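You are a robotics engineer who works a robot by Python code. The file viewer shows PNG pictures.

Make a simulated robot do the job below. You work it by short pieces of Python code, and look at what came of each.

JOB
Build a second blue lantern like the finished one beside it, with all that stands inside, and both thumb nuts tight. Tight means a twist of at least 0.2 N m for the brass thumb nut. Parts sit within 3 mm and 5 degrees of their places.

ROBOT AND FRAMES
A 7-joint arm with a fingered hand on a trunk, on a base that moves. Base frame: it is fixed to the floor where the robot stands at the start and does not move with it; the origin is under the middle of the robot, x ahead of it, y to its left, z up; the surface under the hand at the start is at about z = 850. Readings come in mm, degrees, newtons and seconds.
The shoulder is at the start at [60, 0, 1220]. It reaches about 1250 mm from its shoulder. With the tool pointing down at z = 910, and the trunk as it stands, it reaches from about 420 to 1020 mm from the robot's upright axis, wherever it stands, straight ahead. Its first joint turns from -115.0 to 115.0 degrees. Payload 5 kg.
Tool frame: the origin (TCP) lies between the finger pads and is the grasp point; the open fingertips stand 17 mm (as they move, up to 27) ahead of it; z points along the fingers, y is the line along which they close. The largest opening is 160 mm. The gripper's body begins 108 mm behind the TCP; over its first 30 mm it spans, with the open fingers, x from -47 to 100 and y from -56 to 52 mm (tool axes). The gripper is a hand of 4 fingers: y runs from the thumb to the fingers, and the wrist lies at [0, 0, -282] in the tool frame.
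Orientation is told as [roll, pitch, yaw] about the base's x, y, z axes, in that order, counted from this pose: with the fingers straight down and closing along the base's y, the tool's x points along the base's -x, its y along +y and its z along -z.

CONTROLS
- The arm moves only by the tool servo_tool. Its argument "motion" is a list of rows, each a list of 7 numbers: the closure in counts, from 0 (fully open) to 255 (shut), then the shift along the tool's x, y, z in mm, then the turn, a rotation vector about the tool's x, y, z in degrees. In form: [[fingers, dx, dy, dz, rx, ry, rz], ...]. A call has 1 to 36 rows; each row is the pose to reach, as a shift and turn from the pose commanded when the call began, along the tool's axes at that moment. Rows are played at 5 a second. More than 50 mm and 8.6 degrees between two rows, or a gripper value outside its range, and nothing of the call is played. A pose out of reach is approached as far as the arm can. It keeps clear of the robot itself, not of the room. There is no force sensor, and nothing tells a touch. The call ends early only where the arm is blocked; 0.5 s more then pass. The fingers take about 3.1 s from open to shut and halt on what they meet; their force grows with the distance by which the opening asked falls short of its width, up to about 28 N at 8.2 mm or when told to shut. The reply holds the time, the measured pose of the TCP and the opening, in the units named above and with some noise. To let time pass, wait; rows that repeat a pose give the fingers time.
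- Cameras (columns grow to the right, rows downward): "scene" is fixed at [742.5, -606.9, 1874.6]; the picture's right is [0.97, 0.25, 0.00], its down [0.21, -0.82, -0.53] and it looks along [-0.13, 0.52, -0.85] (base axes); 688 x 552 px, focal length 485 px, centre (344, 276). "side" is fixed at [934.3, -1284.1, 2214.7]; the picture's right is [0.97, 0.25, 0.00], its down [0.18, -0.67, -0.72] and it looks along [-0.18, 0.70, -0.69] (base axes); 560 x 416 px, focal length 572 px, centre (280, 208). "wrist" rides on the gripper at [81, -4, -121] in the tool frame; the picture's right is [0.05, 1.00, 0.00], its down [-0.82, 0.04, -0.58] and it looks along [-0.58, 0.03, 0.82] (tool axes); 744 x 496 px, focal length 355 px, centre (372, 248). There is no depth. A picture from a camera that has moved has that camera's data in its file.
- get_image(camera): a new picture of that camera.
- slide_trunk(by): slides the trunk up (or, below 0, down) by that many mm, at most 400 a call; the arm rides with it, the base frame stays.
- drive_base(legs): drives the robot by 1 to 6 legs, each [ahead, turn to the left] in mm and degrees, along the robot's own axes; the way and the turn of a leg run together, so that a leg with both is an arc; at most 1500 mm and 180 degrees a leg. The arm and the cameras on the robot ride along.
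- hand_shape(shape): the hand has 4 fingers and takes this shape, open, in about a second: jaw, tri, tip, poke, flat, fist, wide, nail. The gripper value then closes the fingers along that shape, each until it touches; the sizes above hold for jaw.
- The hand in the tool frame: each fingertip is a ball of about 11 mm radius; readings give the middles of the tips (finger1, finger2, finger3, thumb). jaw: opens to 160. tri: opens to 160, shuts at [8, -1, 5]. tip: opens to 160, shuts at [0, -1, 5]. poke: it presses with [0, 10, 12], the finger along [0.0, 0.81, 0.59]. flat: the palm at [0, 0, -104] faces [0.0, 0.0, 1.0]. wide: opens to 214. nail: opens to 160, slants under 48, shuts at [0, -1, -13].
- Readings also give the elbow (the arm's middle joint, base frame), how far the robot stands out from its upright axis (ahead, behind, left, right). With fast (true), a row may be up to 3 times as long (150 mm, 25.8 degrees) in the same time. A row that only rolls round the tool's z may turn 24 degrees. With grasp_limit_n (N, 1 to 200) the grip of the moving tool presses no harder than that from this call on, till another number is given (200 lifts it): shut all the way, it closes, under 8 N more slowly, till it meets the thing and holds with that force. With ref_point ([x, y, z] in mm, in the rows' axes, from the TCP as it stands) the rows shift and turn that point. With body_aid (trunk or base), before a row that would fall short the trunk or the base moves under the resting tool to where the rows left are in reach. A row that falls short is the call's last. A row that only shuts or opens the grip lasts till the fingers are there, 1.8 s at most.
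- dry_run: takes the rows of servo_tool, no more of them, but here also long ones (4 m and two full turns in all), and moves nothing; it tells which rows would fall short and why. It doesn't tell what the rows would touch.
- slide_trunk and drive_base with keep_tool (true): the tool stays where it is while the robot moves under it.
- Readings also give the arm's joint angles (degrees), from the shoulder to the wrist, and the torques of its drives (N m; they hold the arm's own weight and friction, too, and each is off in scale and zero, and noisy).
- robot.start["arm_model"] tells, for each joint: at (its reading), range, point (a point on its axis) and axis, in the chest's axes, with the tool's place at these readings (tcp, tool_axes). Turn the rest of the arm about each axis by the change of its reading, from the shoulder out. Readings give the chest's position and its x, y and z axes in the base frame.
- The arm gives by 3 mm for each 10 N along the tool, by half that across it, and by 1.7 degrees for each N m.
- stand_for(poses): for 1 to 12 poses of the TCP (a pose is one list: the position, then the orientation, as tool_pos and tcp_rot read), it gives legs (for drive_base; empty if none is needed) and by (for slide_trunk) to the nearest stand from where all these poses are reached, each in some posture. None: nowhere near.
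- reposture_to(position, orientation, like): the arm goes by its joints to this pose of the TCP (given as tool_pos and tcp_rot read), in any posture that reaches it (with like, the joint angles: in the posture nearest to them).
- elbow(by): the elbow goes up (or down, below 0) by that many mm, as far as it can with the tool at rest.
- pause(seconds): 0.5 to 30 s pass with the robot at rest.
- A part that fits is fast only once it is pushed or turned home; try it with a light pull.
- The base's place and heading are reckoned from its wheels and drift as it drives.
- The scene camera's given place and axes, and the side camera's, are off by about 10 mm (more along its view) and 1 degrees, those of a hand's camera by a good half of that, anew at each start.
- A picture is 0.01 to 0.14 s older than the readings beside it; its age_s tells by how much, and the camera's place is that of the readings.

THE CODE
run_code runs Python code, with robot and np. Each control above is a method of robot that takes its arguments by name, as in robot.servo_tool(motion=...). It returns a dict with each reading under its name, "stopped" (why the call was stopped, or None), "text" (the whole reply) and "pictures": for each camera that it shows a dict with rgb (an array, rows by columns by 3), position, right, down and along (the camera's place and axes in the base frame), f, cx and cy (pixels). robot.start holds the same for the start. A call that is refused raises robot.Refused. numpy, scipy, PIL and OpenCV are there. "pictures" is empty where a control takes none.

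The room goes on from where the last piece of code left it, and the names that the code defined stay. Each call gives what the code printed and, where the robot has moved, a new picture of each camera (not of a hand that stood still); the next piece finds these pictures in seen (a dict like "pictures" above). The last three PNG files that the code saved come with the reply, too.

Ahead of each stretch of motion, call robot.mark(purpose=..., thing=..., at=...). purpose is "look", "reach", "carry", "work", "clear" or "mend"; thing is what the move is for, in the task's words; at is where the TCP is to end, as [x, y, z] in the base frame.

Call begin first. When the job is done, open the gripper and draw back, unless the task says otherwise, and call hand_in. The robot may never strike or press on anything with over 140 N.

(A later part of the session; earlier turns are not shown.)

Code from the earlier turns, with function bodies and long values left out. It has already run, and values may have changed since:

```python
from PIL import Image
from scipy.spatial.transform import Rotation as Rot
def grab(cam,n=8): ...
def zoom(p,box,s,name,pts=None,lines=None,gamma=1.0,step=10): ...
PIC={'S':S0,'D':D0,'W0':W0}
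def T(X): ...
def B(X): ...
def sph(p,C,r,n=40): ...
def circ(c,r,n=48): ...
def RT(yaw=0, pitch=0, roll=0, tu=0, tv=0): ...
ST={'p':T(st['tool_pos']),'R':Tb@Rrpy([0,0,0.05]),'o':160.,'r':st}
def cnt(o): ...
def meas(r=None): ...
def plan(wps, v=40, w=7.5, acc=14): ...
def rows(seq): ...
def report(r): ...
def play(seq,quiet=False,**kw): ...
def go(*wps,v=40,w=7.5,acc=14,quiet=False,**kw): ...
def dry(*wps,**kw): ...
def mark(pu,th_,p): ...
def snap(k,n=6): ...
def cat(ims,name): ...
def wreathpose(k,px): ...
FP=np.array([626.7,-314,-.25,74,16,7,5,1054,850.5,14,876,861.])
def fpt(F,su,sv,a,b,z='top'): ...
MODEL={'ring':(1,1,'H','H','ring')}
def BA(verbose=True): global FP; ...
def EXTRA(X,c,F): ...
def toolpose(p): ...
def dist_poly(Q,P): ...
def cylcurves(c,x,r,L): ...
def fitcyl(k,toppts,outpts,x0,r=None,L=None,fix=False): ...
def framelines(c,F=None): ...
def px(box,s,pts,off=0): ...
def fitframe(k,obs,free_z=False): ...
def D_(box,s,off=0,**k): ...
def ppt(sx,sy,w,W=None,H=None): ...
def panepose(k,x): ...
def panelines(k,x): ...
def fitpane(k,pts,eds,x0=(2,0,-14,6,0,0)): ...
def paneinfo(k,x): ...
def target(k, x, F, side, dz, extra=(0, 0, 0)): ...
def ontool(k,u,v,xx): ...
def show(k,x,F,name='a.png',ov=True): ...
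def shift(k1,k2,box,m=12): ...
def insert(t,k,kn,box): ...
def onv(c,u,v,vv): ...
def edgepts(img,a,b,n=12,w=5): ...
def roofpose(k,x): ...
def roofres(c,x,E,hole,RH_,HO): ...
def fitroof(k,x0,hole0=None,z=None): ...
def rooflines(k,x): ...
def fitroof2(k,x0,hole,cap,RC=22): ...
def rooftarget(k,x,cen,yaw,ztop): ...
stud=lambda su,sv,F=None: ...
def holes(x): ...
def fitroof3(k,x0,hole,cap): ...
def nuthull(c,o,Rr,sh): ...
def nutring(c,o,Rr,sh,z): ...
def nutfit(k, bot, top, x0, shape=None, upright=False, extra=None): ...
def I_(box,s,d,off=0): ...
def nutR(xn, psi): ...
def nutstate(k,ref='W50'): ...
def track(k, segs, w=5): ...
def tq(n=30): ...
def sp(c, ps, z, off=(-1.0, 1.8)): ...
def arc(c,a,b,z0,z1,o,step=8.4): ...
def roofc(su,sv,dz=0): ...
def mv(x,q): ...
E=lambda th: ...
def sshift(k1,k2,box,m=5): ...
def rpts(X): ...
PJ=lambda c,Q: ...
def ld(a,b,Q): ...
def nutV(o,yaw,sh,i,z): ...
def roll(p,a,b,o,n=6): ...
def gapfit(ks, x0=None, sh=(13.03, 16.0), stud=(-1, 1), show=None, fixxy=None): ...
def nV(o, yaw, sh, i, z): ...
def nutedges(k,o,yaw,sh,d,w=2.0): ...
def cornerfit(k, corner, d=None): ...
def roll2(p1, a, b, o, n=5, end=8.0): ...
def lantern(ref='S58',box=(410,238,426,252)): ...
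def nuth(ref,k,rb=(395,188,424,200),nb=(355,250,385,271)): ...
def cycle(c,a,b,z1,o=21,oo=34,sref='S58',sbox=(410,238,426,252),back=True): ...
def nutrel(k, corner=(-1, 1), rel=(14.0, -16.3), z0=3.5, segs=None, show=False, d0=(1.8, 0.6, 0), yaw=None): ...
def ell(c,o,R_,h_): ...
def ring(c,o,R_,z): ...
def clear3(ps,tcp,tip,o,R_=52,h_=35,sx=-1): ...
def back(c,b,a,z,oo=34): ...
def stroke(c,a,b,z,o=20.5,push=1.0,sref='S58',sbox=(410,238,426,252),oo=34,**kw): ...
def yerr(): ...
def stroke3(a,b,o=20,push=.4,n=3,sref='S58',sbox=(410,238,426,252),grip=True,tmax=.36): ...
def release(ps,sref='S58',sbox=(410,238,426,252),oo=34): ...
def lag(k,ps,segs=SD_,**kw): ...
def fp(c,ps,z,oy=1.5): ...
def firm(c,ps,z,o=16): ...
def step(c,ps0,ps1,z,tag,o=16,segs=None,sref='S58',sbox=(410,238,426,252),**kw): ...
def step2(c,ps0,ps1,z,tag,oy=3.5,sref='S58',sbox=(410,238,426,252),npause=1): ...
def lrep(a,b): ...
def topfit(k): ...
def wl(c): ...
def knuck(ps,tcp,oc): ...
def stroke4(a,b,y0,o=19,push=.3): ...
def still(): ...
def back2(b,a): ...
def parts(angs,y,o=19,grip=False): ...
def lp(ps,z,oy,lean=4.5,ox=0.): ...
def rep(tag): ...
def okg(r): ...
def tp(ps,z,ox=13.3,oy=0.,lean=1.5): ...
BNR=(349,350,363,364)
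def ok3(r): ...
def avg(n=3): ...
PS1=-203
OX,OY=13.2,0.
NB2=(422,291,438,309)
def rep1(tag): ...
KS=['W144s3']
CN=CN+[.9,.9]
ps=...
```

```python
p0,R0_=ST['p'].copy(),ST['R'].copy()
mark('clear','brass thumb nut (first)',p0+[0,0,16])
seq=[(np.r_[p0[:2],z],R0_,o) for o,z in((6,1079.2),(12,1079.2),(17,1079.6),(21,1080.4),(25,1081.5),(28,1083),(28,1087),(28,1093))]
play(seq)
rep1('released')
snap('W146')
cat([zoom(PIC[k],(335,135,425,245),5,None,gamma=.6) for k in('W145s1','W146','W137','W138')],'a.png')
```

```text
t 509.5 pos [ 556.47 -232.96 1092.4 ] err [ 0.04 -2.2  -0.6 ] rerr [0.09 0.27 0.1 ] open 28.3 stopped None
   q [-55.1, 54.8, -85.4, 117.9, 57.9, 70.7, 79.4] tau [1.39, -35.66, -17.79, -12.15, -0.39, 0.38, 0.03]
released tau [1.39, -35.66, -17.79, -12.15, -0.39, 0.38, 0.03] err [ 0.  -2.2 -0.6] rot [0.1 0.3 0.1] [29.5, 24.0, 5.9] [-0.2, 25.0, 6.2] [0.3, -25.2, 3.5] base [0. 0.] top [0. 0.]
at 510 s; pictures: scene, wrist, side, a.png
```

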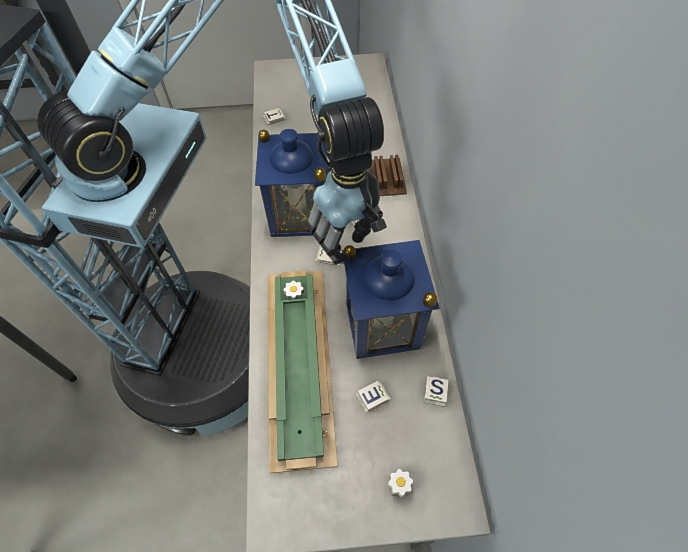

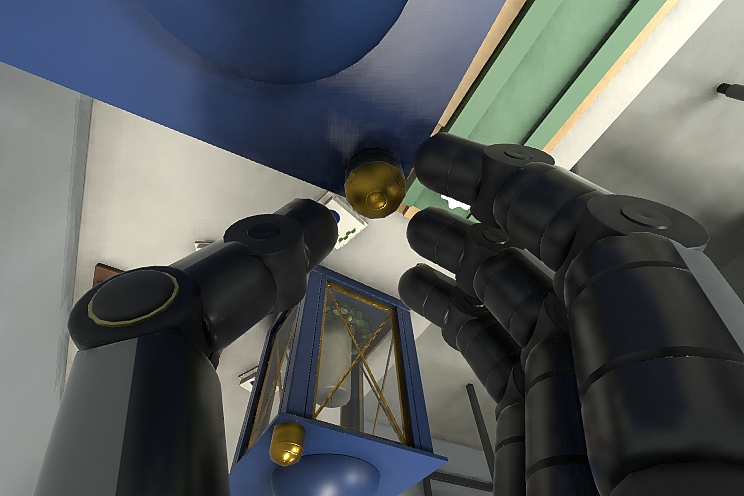

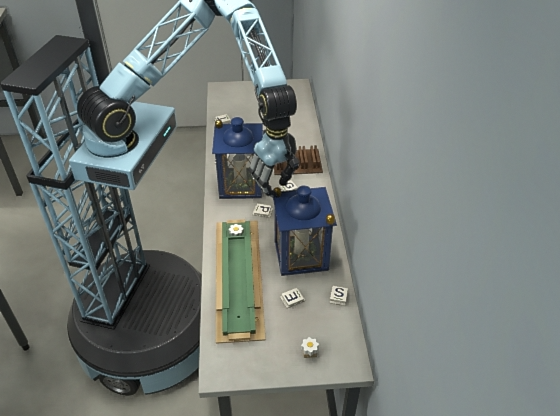

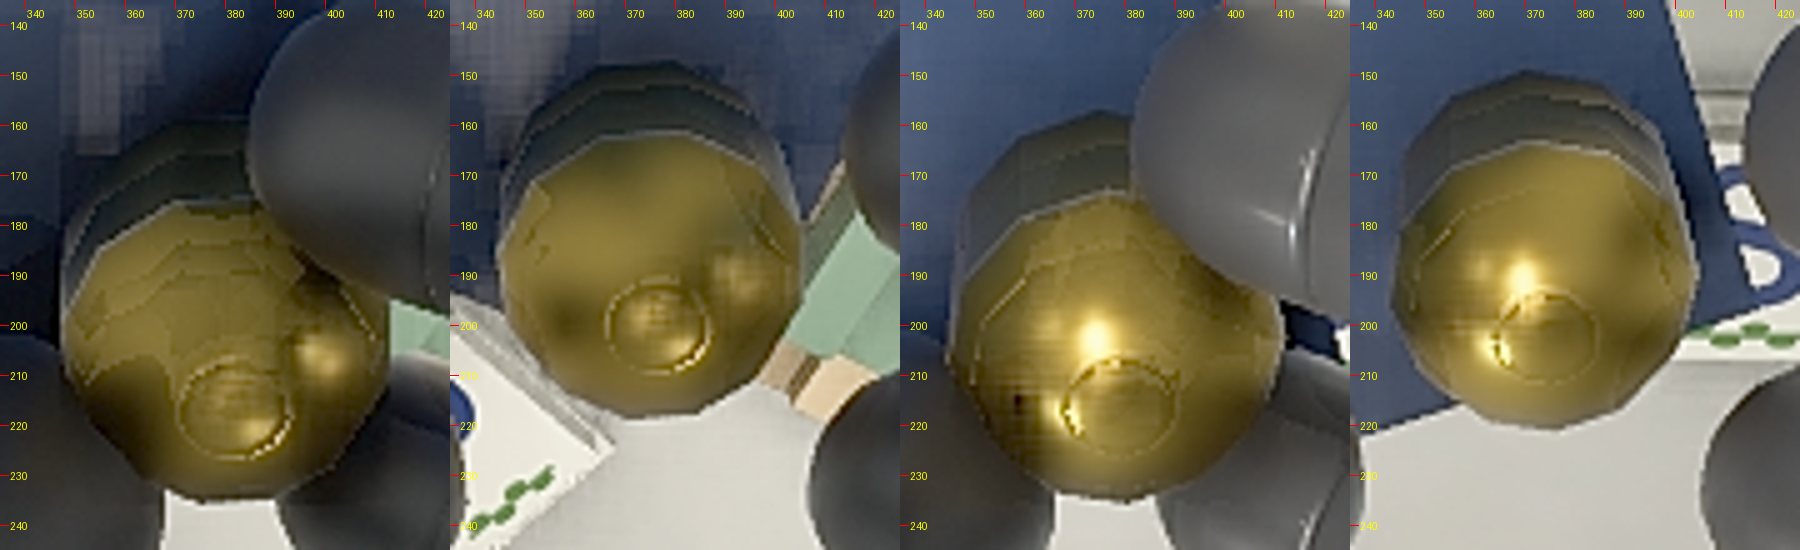

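```python
PIC['S147']=grab('scene',24);PIC['D147']=grab('side',24)
cat([zoom(PIC['S147'],(335,235,445,365),8,None,gamma=.6),zoom(PIC['S147'],(245,120,345,250),8,None,gamma=.6)],'a.png')
cat([zoom(PIC['D147'],(265,178,345,282),10,None,gamma=.6),zoom(PIC['D147'],(200,108,280,212),10,None,gamma=.6)],'b.png')
print([k for k in PIC if k[0] in 'SD'])
```

```text
['S', 'D', 'S3', 'S43', 'D43', 'S44', 'D44', 'S45', 'D45', 'S54', 'D54', 'S57', 'D57', 'S58', 'D58', 'Sx', 'S67', 'S83', 'S85', 'D85', 'S86', 'S87', 'D87', 'S91', 'S93', 'S113', 'D113', 'S114', 'D114', 'S115', 'D115', 'S124', 'S132', 'S137', 'D137', 'S142', 'S147', 'D147']
at 510 s; pictures: a.png, b.png
```

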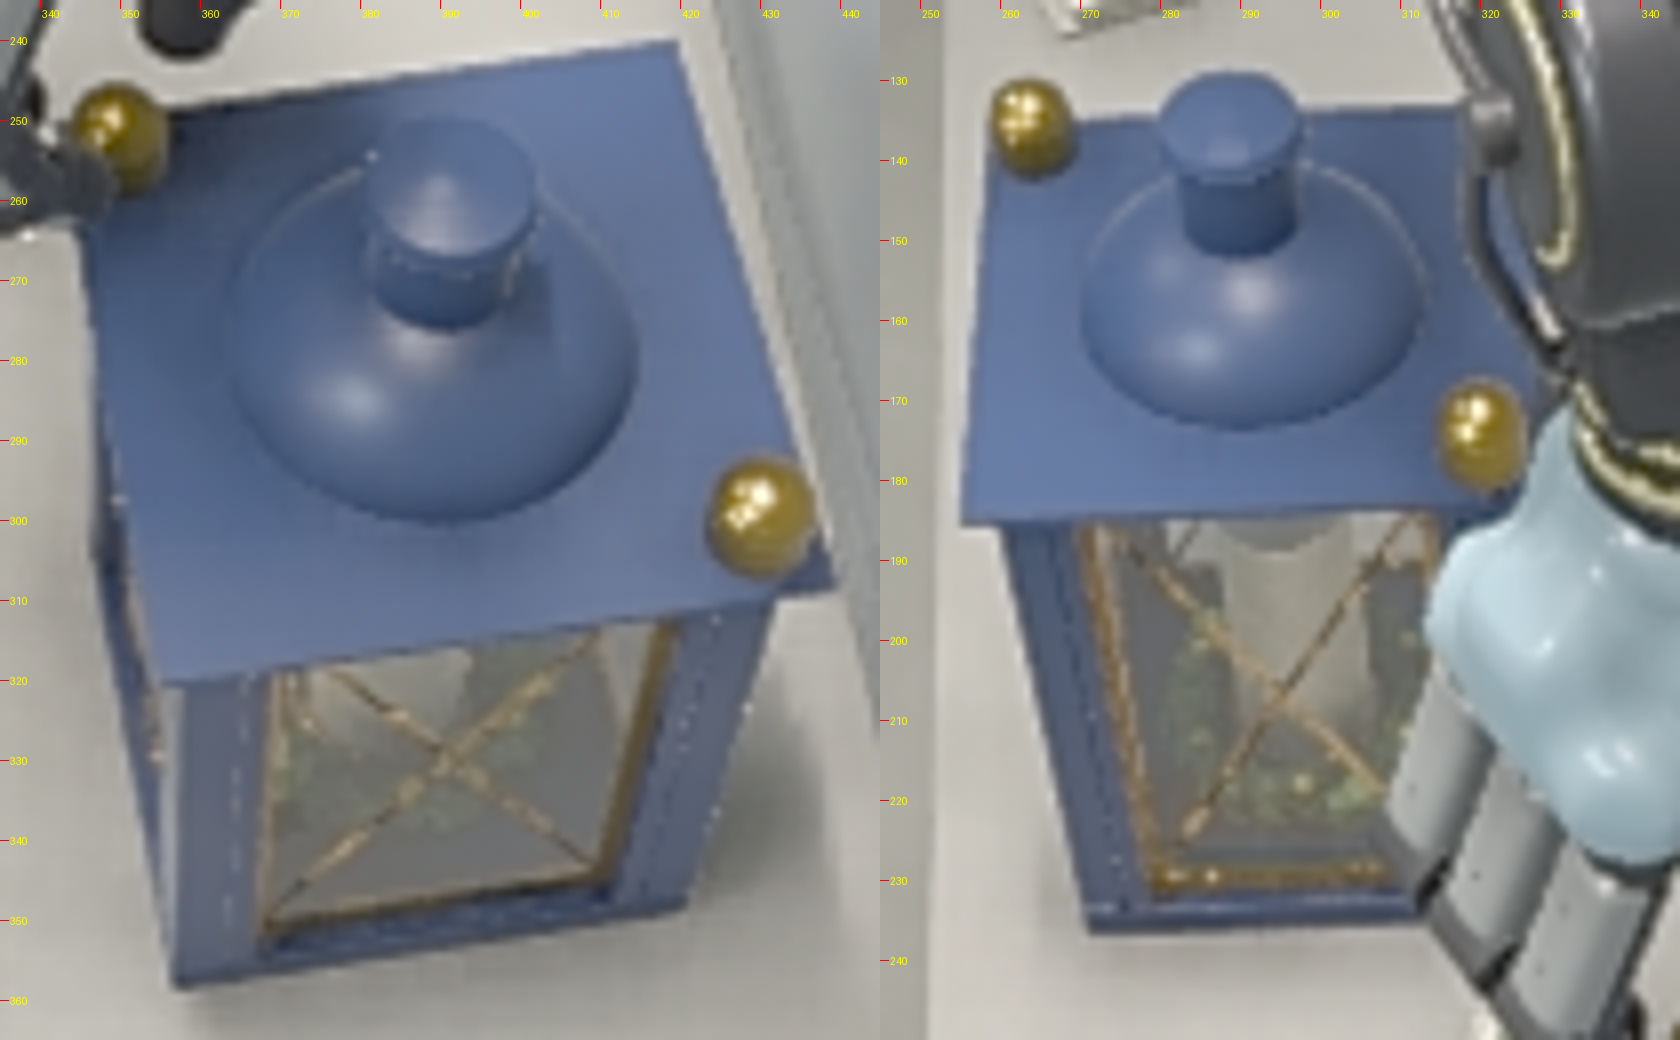

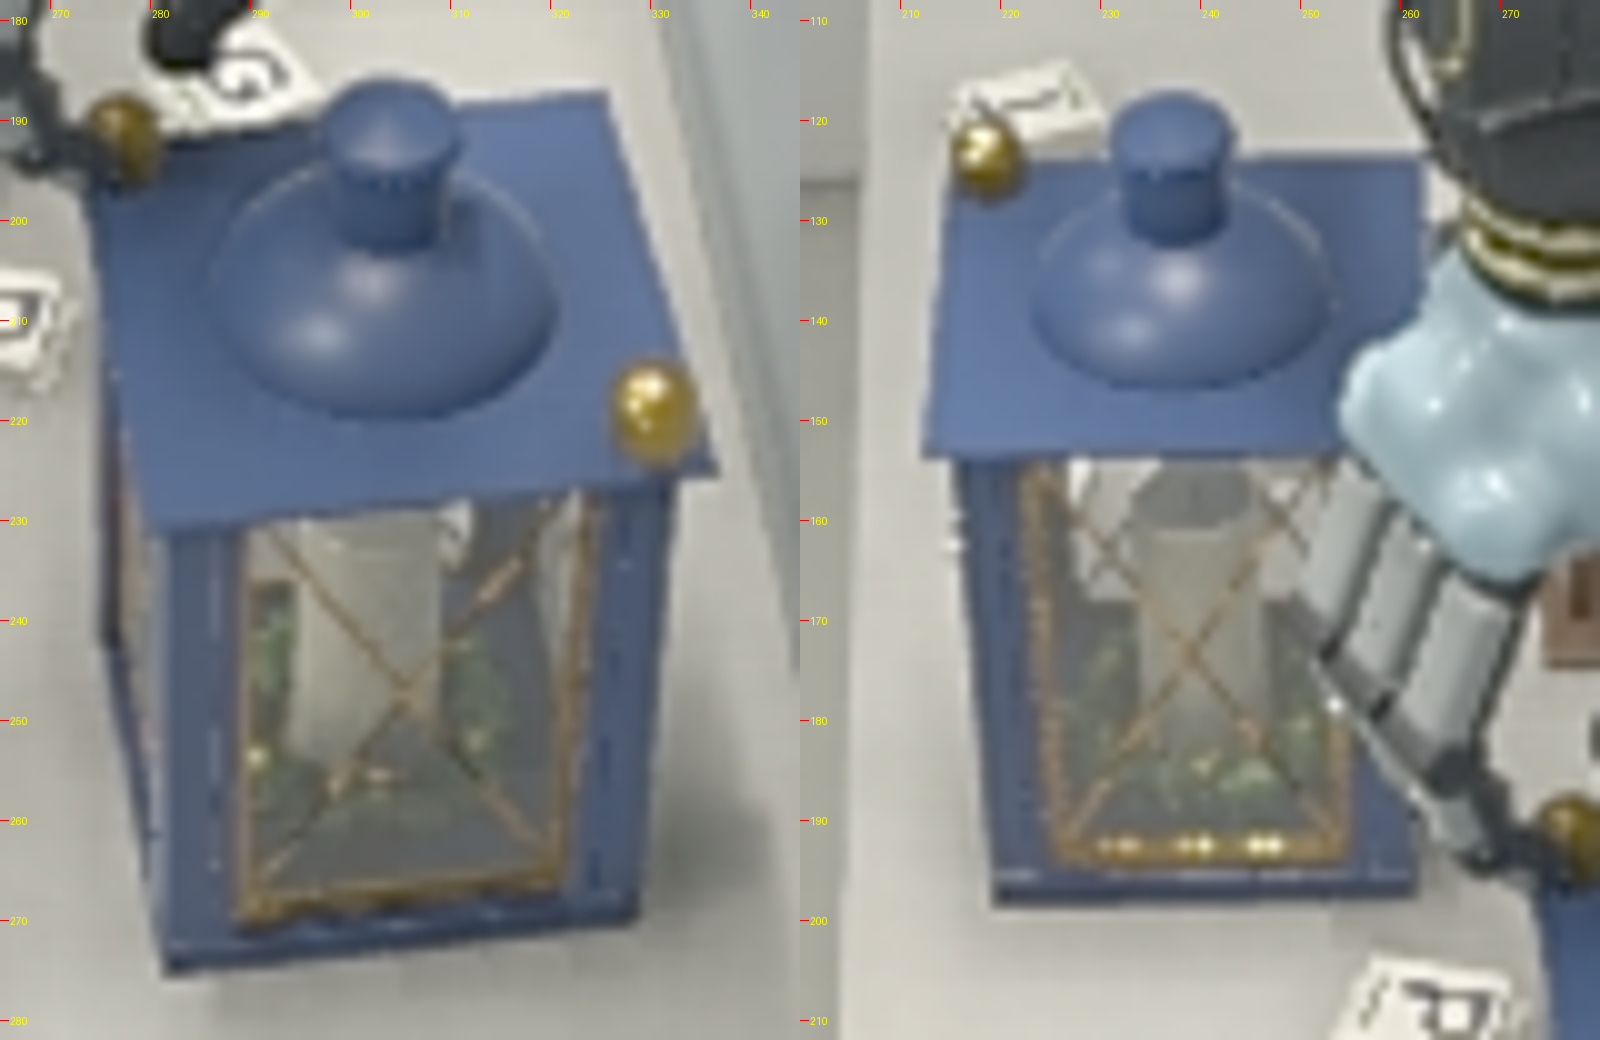

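```python
cat([zoom(PIC[k],(268,178,342,282),8,None,gamma=.6) for k in('D45','D58','D147')],'a.png')
cat([zoom(PIC[k],(345,300,440,365),6,None,gamma=.6) for k in('S45','S58','S147')],'b.png')
for ref in('D57','D58'):
  print(ref)
  for n,b in dict(knob=(294,183,312,203),baseNR=(277,266,290,279),baseFR=(321,262,333,274),roofFL=(320,184,330,193),roofNR=(276,224,286,234),candleL=(291,238,298,252),candleR=(306,231,311,240)).items():
    print('  ',n,sshift(ref,'D147',b,5))
```

```text
D57
   knob (np.float64(4.625), np.float64(-1.0), 0.832)
   baseNR (np.float64(2.25), np.float64(3.0), 0.927)
   baseFR (np.float64(2.25), np.float64(-2.25), 0.946)
   roofFL (np.float64(-4.125), np.float64(-1.625), 0.844)
   roofNR (np.float64(-2.625), np.float64(-3.625), 0.791)
   candleL (np.float64(-0.625), np.float64(1.125), 0.9)
   candleR (np.float64(-3.125), np.float64(0.75), 0.639)
D58
   knob (np.float64(1.375), np.float64(-1.0), 0.965)
   baseNR (np.float64(3.375), np.float64(-0.5), 0.956)
   baseFR (np.float64(2.875), np.float64(-2.625), 0.959)
   roofFL (np.float64(-0.625), np.float64(-2.0), 0.993)
   roofNR (np.float64(3.25), np.float64(-0.125), 0.895)
   candleL (np.float64(1.75), np.float64(-2.375), 0.899)
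   candleR (np.float64(0.5), np.float64(-1.125), 0.74)
at 510 s; pictures: a.png, b.png
```

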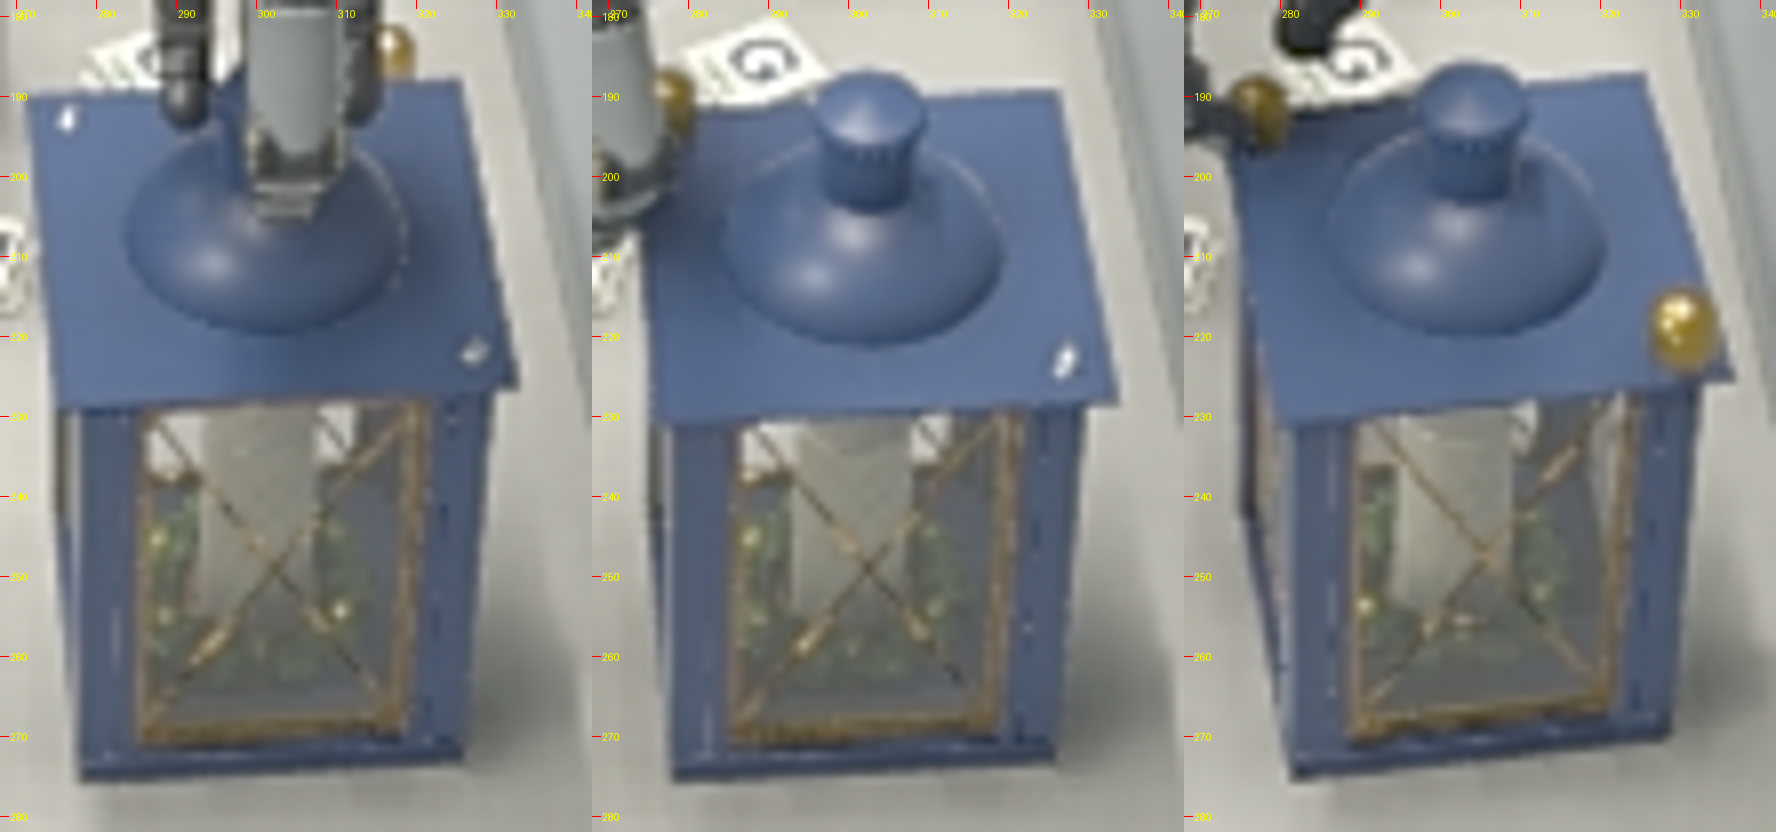

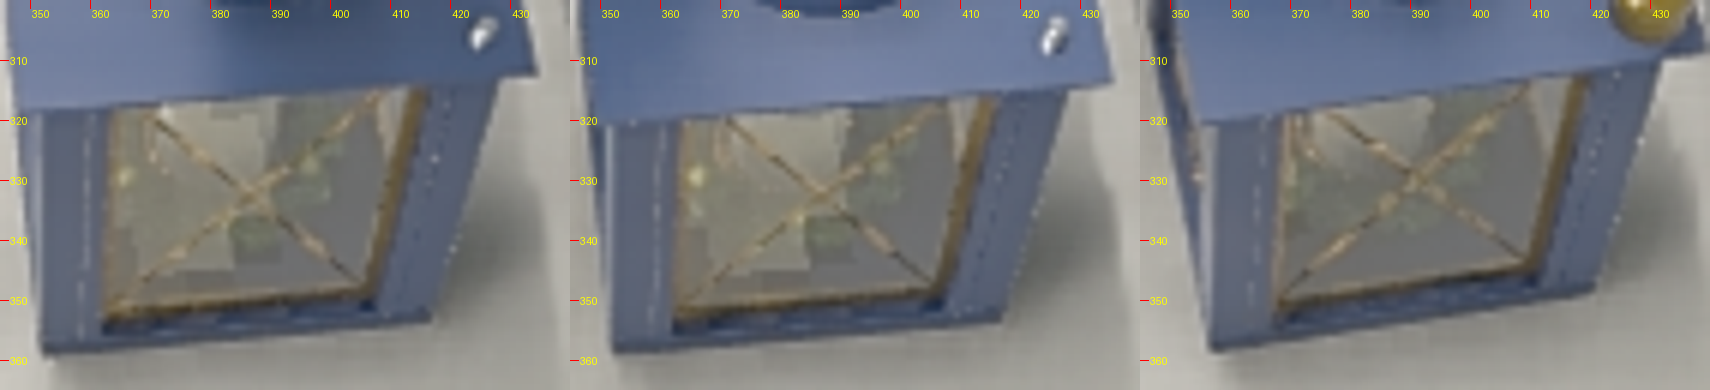

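```python
ks=[k for k in PIC if k[0]=='W']
print([(k,PIC[k]['cmd'][0].round(0).tolist()) for k in ks if 'cmd' in PIC[k] and 's' not in k][:60])
def enh(k,box,s,lo=None,hi=None):
    a=PIC[k]['rgb'].astype(float);c=a[box[1]:box[3],box[0]:box[2]];lo=np.percentile(c,1);hi=np.percentile(c,97)
    return zoom((np.clip((a-lo)/(hi-lo),0,1)*255).astype(np.uint8),box,s,None,step=5)
cat([enh(k,(284,224,324,270),14) for k in('D45','D58','D147')],'a.png')
cat([enh(k,(284,224,324,270),14) for k in('D87','D113','D115')],'b.png')
```

```text
[('W1', [612.0, -85.0, 1140.0]), ('W2', [652.0, -113.0, 873.0]), ('W3', [654.0, -113.0, 869.0]), ('W4', [628.0, -314.0, 1078.0]), ('W5', [632.0, -312.0, 896.0]), ('W6', [632.0, -312.0, 883.0]), ('W7', [598.0, -578.0, 1000.0]), ('W8', [600.0, -578.0, 940.0]), ('W9', [627.0, -314.0, 974.0]), ('W8b', [600.0, -578.0, 928.0]), ('W8c', [600.0, -578.0, 953.0]), ('W8d', [600.0, -578.0, 983.0]), ('W10', [626.0, -320.0, 982.0]), ('W11', [626.0, -321.0, 964.0]), ('W12', [626.0, -321.0, 964.0]), ('W13', [586.0, 162.0, 1092.0]), ('W14', [593.0, 161.0, 1032.0]), ('W15', [691.0, -314.0, 1254.0]), ('W16', [695.0, -314.0, 1234.0]), ('W17', [695.0, -313.0, 1210.0]), ('W18', [694.0, -314.0, 1100.0]), ('W19', [694.0, -314.0, 1040.0]), ('W20', [694.0, -314.0, 1040.0]), ('W21', [642.0, 161.0, 1075.0]), ('W22', [640.0, 162.0, 1032.0]), ('W23', [561.0, -313.0, 1239.0]), ('W24', [560.0, -313.0, 1210.0]), ('W25', [560.0, -313.0, 1041.0]), ('W26', [560.0, -313.0, 1041.0]), ('W27', [688.0, 162.0, 1075.0]), ('W28', [685.0, 162.0, 1032.0]), ('W29', [625.0, -381.0, 1240.0]), ('W30', [626.0, -378.0, 1208.0]), ('W31', [626.0, -378.0, 1040.0]), ('W32', [626.0, -378.0, 1040.0]), ('W33', [730.0, 162.0, 1070.0]), ('W34', [730.0, 162.0, 1032.0]), ('W35', [627.0, -245.0, 1240.0]), ('W36',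 [628.0, -244.0, 1233.0]), ('W37', [627.0, -245.0, 1208.0]), ('W38', [627.0, -245.0, 1040.0]), ('W39', [627.0, -245.0, 1040.0]), ('W40', [595.0, 477.0, 955.0]), ('W41', [595.0, 478.0, 906.0]), ('W42', [595.0, 478.0, 942.0]), ('W43', [628.0, -316.0, 1134.0]), ('W44', [629.0, -313.0, 1132.0]), ('W45', [627.0, -314.0, 1121.0]), ('W46', [628.0, -314.0, 1113.0]), ('W47', [722.0, 14.0, 915.0]), ('W48a', [723.0, 14.0, 869.0]), ('W48', [723.0, 14.0, 869.0]), ('W49', [719.0, 14.0, 900.0]), ('W50', [560.0, -249.0, 1127.0]), ('W51', [559.0, -249.0, 1089.0]), ('W52', [559.0, -249.0, 1086.0]), ('W53', [559.0, -249.0, 1083.0]), ('W54', [559.0, -249.0, 1083.0]), ('W55', [559.0, -249.0, 1080.0]), ('W56', [557.0, -246.0, 1080.0])]
at 510 s; pictures: a.png, b.png
```

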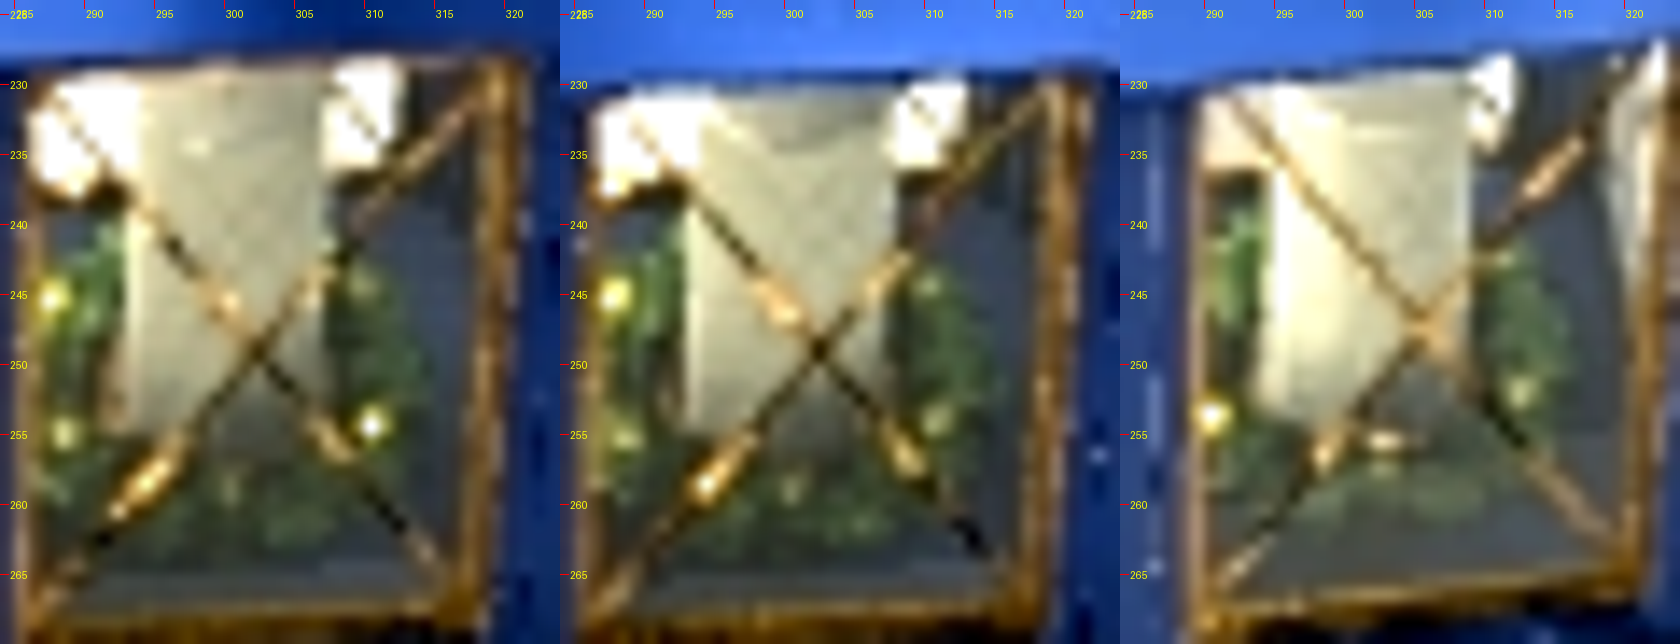

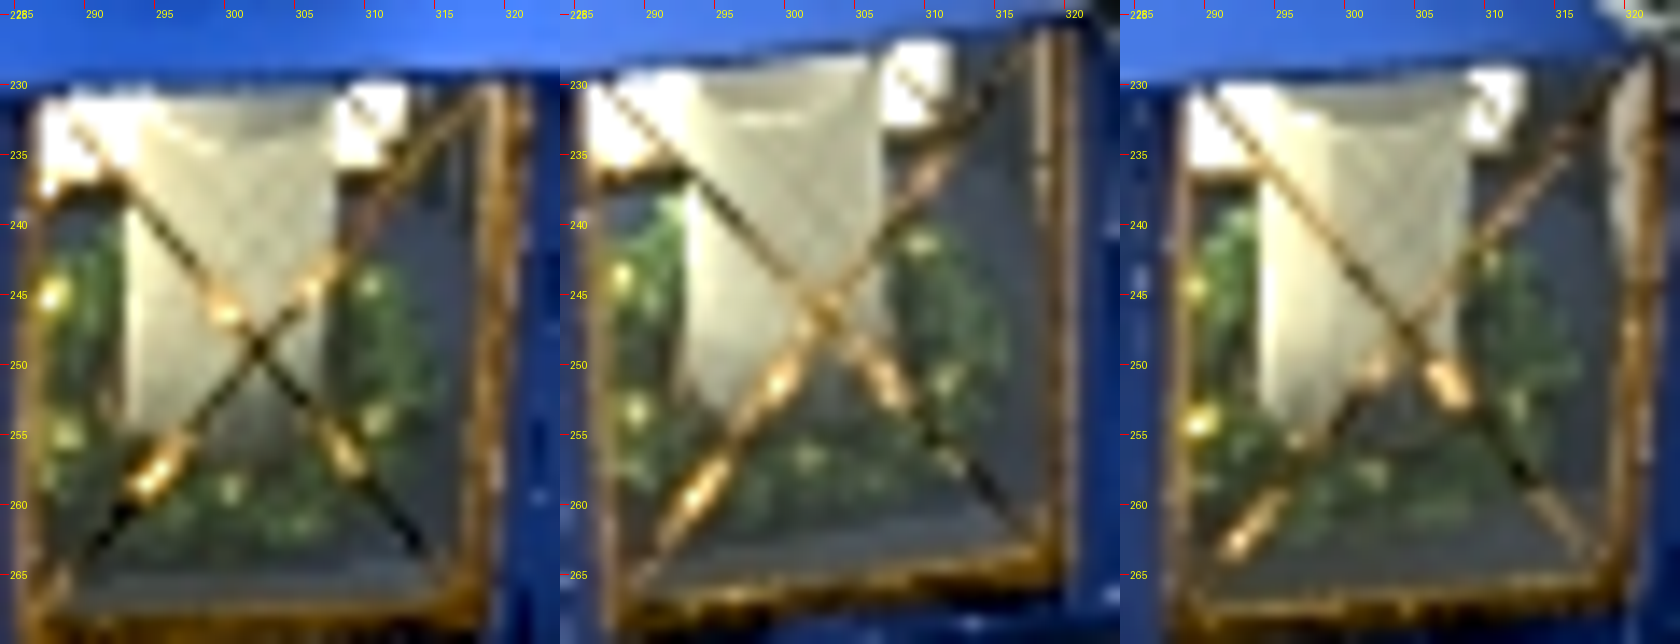

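```python
cat([Image.fromarray(PIC[k]['rgb']) for k in('W4','W6')],'a.png')
cat([Image.fromarray(PIC[k]['rgb']) for k in('W9','W15')],'b.png')
cat([Image.fromarray(PIC[k]['rgb']) for k in('W35','W39')],'c.png')
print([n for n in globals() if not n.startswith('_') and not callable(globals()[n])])
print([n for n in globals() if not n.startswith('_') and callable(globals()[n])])
```

```text
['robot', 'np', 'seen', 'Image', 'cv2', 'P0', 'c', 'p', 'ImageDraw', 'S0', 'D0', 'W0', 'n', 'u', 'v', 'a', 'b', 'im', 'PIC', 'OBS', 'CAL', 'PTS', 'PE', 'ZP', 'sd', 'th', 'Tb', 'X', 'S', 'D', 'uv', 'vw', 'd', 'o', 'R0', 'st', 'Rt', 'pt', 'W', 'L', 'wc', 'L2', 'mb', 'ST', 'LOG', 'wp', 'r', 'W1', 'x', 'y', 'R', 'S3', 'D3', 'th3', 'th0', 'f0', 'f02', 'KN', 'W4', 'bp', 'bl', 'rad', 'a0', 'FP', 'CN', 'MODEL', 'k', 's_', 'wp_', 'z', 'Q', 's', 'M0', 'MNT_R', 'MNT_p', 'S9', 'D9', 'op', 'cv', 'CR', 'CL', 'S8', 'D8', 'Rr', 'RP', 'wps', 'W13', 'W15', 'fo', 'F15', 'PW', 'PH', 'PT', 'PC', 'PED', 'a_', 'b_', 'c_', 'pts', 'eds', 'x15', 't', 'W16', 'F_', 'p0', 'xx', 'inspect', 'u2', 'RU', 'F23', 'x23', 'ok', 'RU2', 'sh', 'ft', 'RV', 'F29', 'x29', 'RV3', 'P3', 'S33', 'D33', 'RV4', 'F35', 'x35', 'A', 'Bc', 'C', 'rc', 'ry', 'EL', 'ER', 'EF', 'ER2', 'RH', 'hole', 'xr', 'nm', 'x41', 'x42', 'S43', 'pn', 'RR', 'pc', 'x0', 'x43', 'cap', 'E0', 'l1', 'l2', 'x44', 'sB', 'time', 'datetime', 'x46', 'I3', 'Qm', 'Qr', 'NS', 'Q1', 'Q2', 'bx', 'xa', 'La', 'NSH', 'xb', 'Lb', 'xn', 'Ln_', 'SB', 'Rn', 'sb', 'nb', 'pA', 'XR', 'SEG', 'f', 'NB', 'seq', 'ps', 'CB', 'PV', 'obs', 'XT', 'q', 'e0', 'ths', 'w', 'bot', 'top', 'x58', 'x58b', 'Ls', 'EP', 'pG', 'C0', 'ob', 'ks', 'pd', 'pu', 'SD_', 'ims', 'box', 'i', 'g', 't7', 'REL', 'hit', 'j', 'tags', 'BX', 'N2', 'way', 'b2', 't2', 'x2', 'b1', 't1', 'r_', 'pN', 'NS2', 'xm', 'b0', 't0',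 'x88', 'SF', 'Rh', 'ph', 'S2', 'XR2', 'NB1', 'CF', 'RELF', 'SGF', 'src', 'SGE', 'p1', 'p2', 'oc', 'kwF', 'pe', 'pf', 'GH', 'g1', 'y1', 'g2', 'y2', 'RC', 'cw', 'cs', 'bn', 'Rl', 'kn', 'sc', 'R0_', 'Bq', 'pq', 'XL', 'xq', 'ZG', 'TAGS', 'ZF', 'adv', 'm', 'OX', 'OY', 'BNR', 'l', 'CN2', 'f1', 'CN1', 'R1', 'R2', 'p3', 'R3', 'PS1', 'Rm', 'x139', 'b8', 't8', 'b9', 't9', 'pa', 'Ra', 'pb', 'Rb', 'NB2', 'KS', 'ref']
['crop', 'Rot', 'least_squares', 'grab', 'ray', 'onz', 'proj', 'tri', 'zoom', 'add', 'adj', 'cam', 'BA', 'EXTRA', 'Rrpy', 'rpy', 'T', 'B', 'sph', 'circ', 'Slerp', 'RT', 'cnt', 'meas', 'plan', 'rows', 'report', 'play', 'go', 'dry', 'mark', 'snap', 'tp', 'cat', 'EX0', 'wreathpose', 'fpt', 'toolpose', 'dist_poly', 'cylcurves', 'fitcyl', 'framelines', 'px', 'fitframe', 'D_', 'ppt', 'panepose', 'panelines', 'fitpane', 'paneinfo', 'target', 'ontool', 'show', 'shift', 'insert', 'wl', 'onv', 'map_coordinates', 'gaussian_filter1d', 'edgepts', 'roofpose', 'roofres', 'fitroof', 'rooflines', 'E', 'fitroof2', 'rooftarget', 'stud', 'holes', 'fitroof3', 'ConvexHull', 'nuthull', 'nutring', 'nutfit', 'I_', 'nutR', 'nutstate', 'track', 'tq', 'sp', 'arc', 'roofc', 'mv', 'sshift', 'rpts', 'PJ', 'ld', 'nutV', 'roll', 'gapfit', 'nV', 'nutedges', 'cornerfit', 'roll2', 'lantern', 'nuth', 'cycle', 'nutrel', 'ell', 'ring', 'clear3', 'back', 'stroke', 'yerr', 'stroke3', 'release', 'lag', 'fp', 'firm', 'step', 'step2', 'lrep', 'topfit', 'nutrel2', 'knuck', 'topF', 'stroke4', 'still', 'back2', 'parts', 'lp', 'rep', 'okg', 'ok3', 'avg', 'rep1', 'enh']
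at 510 s; pictures: a.png, b.png, c.png
```

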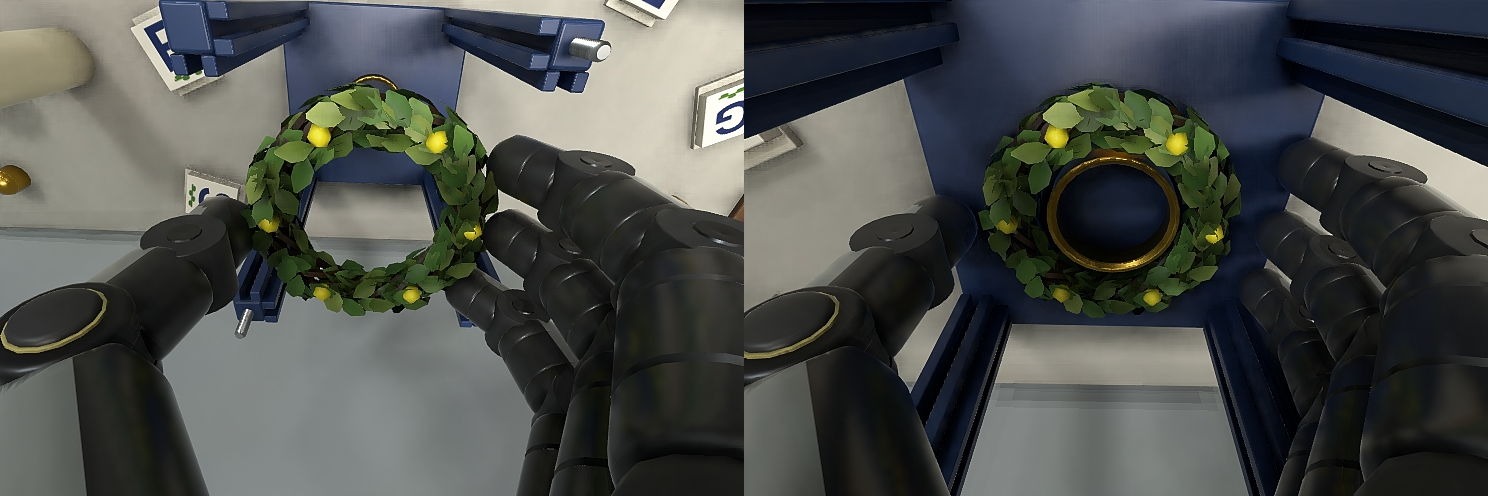

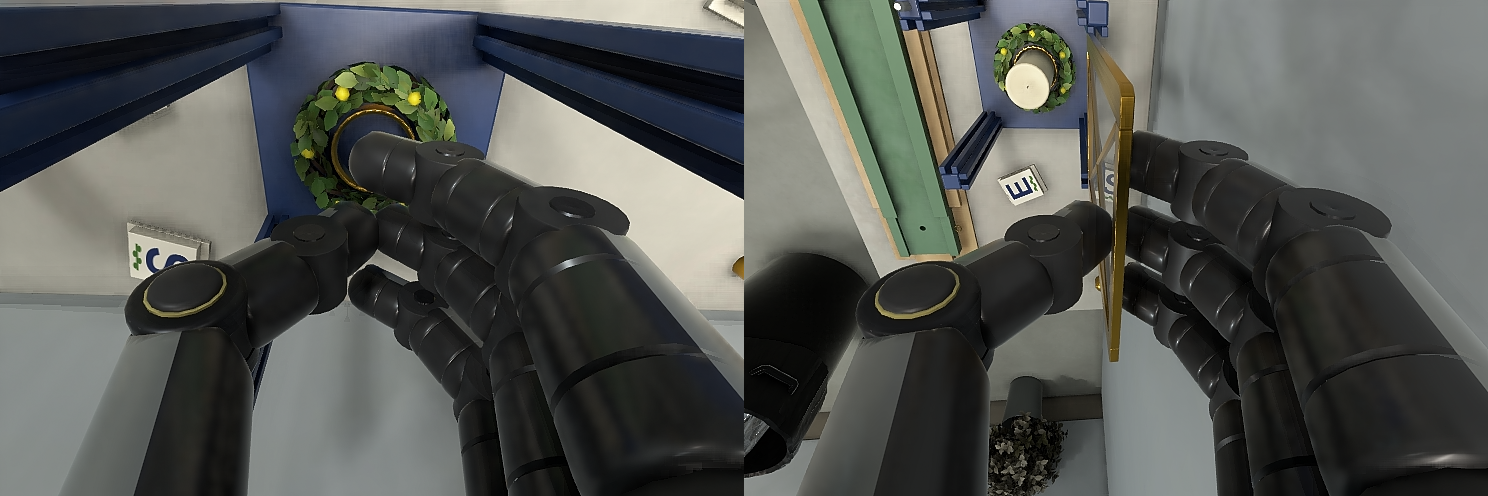

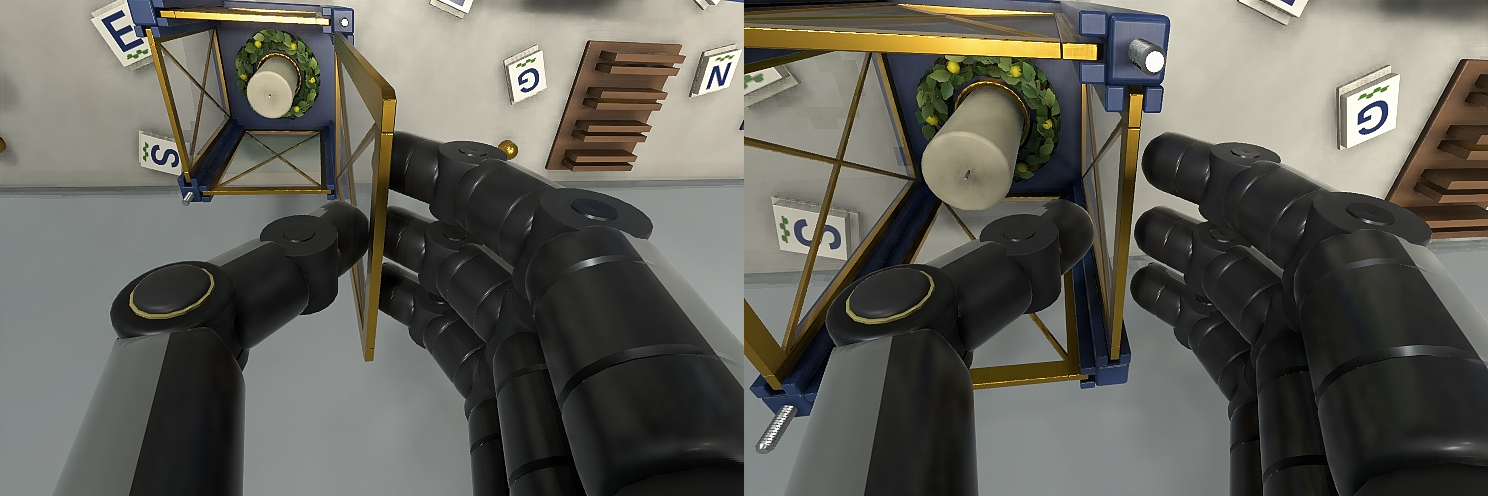

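```python
pE=np.array([622.,-520,1180]);RE=RT(-266)
wps=[dict(p=np.r_[ST['p'][:2],1188],o=45,r=25),dict(p=pE,R=RE,o=160)]
r=dry(*wps)
sq=plan(wps)
kn_=np.array([631,-310.])
for p,R,o in sq:
    tips=[p+R@np.array([x,y,12]) for x,y in((30,o/2+11),(0,o/2+11),(-30,o/2+11),(0,-o/2-13))]
    print(p.round(0),round(o),'lowest',round(min(t[2] for t in tips)-15),'to knob',round(min(np.linalg.norm(t[:2]-kn_) for t in tips)-33),'umax',round(max(t[0] for t in tips)+15))
print(FP,MODEL)
```

```text
17 every row is in reach
fingertips at the last pose, as now bent (base frame): [[747.0, -328.0, 1174.0], [734.0, -301.0, 1174.0], [723.0, -273.0, 1174.0], [781.0, -281.0, 1176.0]]
[ 556. -231. 1100.] 29 lowest 1072 to knob 61 umax 596
[ 556. -231. 1120.] 33 lowest 1092 to knob 62 umax 598
[ 556. -231. 1153.] 39 lowest 1125 to knob 64 umax 600
[ 559. -240. 1184.] 47 lowest 1156 to knob 61 umax 606
[ 563. -261. 1187.] 57 lowest 1159 to knob 39 umax 616
[ 569. -286. 1186.] 67 lowest 1159 to knob 13 umax 627
[ 574. -310. 1186.] 77 lowest 1158 to knob -14 umax 637
[ 580. -335. 1185.] 86 lowest 1157 to knob -25 umax 648
[ 586. -359. 1184.] 96 lowest 1157 to knob 2 umax 659
[ 591. -384. 1184.] 106 lowest 1156 to knob 29 umax 670
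[ 597. -408. 1183.] 116 lowest 1155 to knob 57 umax 681
[ 602. -433. 1182.] 125 lowest 1155 to knob 85 umax 692
[ 608. -458. 1182.] 135 lowest 1154 to knob 114 umax 702
[ 613. -482. 1181.] 145 lowest 1154 to knob 142 umax 713
[ 618. -503. 1180.] 153 lowest 1153 to knob 167 umax 722
[ 621. -516. 1180.] 158 lowest 1153 to knob 176 umax 728
[ 622. -520. 1180.] 160 lowest 1153 to knob 179 umax 730
[ 626.51 -314.17   -0.22   74.68   15.66    7.02    5.01 1055.    850.62   17.36  876.16  860.62] {'ring': (1, 1, 'H', 'H', 'ring'), 'tFL': (-1, -1, '0', '0', 'top'), 'bFL': (-1, -1, '0', '0', 'tab'), 'studFL': (-1, -1, 'm', 'm', 'stud'), 'FL_0_0': (-1, -1, '0', '0', 'top'), 'FL_0_t': (-1, -1, '0', 't', 'top'), 'FL_0_ct': (-1, -1, '0', 'ct', 'top'), 'FL_0_c': (-1, -1, '0', 'c', 'top'), 'FL_0_l': (-1, -1, '0', 'l', 'top'), 'FL_t_0': (-1, -1, 't', '0', 'top'), 'FL_t_t': (-1, -1, 't', 't', 'top'), 'FL_t_ct': (-1, -1, 't', 'ct', 'top'), 'FL_t_c': (-1, -1, 't', 'c', 'top'), 'FL_t_l': (-1, -1, 't', 'l', 'top'), 'FL_ct_0': (-1, -1, 'ct', '0', 'top'), 'FL_ct_t': (-1, -1, 'ct', 't', 'top'), 'FL_ct_ct': (-1, -1, 'ct', 'ct', 'top'), 'FL_ct_c': (-1, -1, 'ct', 'c', 'top'), 'FL_ct_l': (-1, -1, 'ct', 'l', 'top'), 'FL_c_0': (-1, -1, 'c', '0', 'top'), 'FL_c_t': (-1, -1, 'c', 't', 'top'), 'FL_c_ct': (-1, -1, 'c', 'ct', 'top'), 'FL_c_c': (-1, -1, 'c', 'c', 'top'), 'FL_c_l': (-1, -1, 'c', 'l', 'top'), 'FL_l_0': (-1, -1, 'l', '0', 'top'), 'FL_l_t': (-1, -1, 'l', 't', 'top'), 'FL_l_ct': (-1, -1, 'l', 'ct', 'top'), 'FL_l_c': (-1, -1, 'l', 'c', 'top'), 'FL_l_l': (-1, -1, 'l', 'l', 'top'), 'tFR': (1, -1, '0', '0', 'top'), 'bFR': (1, -1, '0', '0', 'tab'), 'studFR': (1, -1, 'm', 'm', 'stud'), 'FR_0_0': (1, -1, '0', '0', 'top'), 'FR_0_t': (1, -1, '0', 't', 'top'), 'FR_0_ct': (1, -1, '0', 'ct', 'top'), 'FR_0_c':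 (1, -1, '0', 'c', 'top'), 'FR_0_l': (1, -1, '0', 'l', 'top'), 'FR_t_0': (1, -1, 't', '0', 'top'), 'FR_t_t': (1, -1, 't', 't', 'top'), 'FR_t_ct': (1, -1, 't', 'ct', 'top'), 'FR_t_c': (1, -1, 't', 'c', 'top'), 'FR_t_l': (1, -1, 't', 'l', 'top'), 'FR_ct_0': (1, -1, 'ct', '0', 'top'), 'FR_ct_t': (1, -1, 'ct', 't', 'top'), 'FR_ct_ct': (1, -1, 'ct', 'ct', 'top'), 'FR_ct_c': (1, -1, 'ct', 'c', 'top'), 'FR_ct_l': (1, -1, 'ct', 'l', 'top'), 'FR_c_0': (1, -1, 'c', '0', 'top'), 'FR_c_t': (1, -1, 'c', 't', 'top'), 'FR_c_ct': (1, -1, 'c', 'ct', 'top'), 'FR_c_c': (1, -1, 'c', 'c', 'top'), 'FR_c_l': (1, -1, 'c', 'l', 'top'), 'FR_l_0': (1, -1, 'l', '0', 'top'), 'FR_l_t': (1, -1, 'l', 't', 'top'), 'FR_l_ct': (1, -1, 'l', 'ct', 'top'), 'FR_l_c': (1, -1, 'l', 'c', 'top'), 'FR_l_l': (1, -1, 'l', 'l', 'top'), 'tBL': (-1, 1, '0', '0', 'top'), 'bBL': (-1, 1, '0', '0', 'tab'), 'studBL': (-1, 1, 'm', 'm', 'stud'), 'BL_0_0': (-1, 1, '0', '0', 'top'), 'BL_0_t': (-1, 1, '0', 't', 'top'), 'BL_0_ct': (-1, 1, '0', 'ct', 'top'), 'BL_0_c': (-1, 1, '0', 'c', 'top'), 'BL_0_l': (-1, 1, '0', 'l', 'top'), 'BL_t_0': (-1, 1, 't', '0', 'top'), 'BL_t_t': (-1, 1, 't', 't', 'top'), 'BL_t_ct': (-1, 1, 't', 'ct', 'top'), 'BL_t_c': (-1, 1, 't', 'c', 'top'), 'BL_t_l': (-1, 1, 't', 'l', 'top'), 'BL_ct_0': (-1, 1, 'ct', '0', 'top'), 'BL_ct_t': (-1, 1, 'ct', 't', 'top'), 'BL_ct_ct': (-1, 1, 'ct', 'ct', 'top'), 'BL_ct_c': (-1, 1, 'ct', 'c', 'top'), 'BL_ct_l': (-1, 1, 'ct', 'l', 'top'), 'BL_c_0': (-1, 1, 'c', '0', 'top'), 'BL_c_t': (-1, 1, 'c', 't', 'top'), 'BL_c_ct': (-1, 1, 'c', 'ct', 'top'), 'BL_c_c': (-1, 1, 'c', 'c', 'top'), 'BL_c_l': (-1, 1, 'c', 'l', 'top'), 'BL_l_0': (-1, 1, 'l', '0', 'top'), 'BL_l_t': (-1, 1, 'l', 't', 'top'), 'BL_l_ct': (-1, 1, 'l', 'ct', 'top'), 'BL_l_c': (-1, 1, 'l', 'c', 'top'), 'BL_l_l': (-1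, 1, 'l', 'l', 'top'), 'tBR': (1, 1, '0', '0', 'top'), 'bBR': (1, 1, '0', '0', 'tab'), 'studBR': (1, 1, 'm', 'm', 'stud'), 'BR_0_0': (1, 1, '0', '0', 'top'), 'BR_0_t': (1, 1, '0', 't', 'top'), 'BR_0_ct': (1, 1, '0', 'ct', 'top'), 'BR_0_c': (1, 1, '0', 'c', 'top'), 'BR_0_l': (1, 1, '0', 'l', 'top'), 'BR_t_0': (1, 1, 't', '0', 'top'), 'BR_t_t': (1, 1, 't', 't', 'top'), 'BR_t_ct': (1, 1, 't', 'ct', 'top'), 'BR_t_c': (1, 1, 't', 'c', 'top'), 'BR_t_l': (1, 1, 't', 'l', 'top'), 'BR_ct_0': (1, 1, 'ct', '0', 'top'), 'BR_ct_t': (1, 1, 'ct', 't', 'top'), 'BR_ct_ct': (1, 1, 'ct', 'ct', 'top'), 'BR_ct_c': (1, 1, 'ct', 'c', 'top'), 'BR_ct_l': (1, 1, 'ct', 'l', 'top'), 'BR_c_0': (1, 1, 'c', '0', 'top'), 'BR_c_t': (1, 1, 'c', 't', 'top'), 'BR_c_ct': (1, 1, 'c', 'ct', 'top'), 'BR_c_c': (1, 1, 'c', 'c', 'top'), 'BR_c_l': (1, 1, 'c', 'l', 'top'), 'BR_l_0': (1, 1, 'l', '0', 'top'), 'BR_l_t': (1, 1, 'l', 't', 'top'), 'BR_l_ct': (1, 1, 'l', 'ct', 'top'), 'BR_l_c': (1, 1, 'l', 'c', 'top'), 'BR_l_l': (1, 1, 'l', 'l', 'top')}
at 510 s; pictures: scene, wrist, side
```

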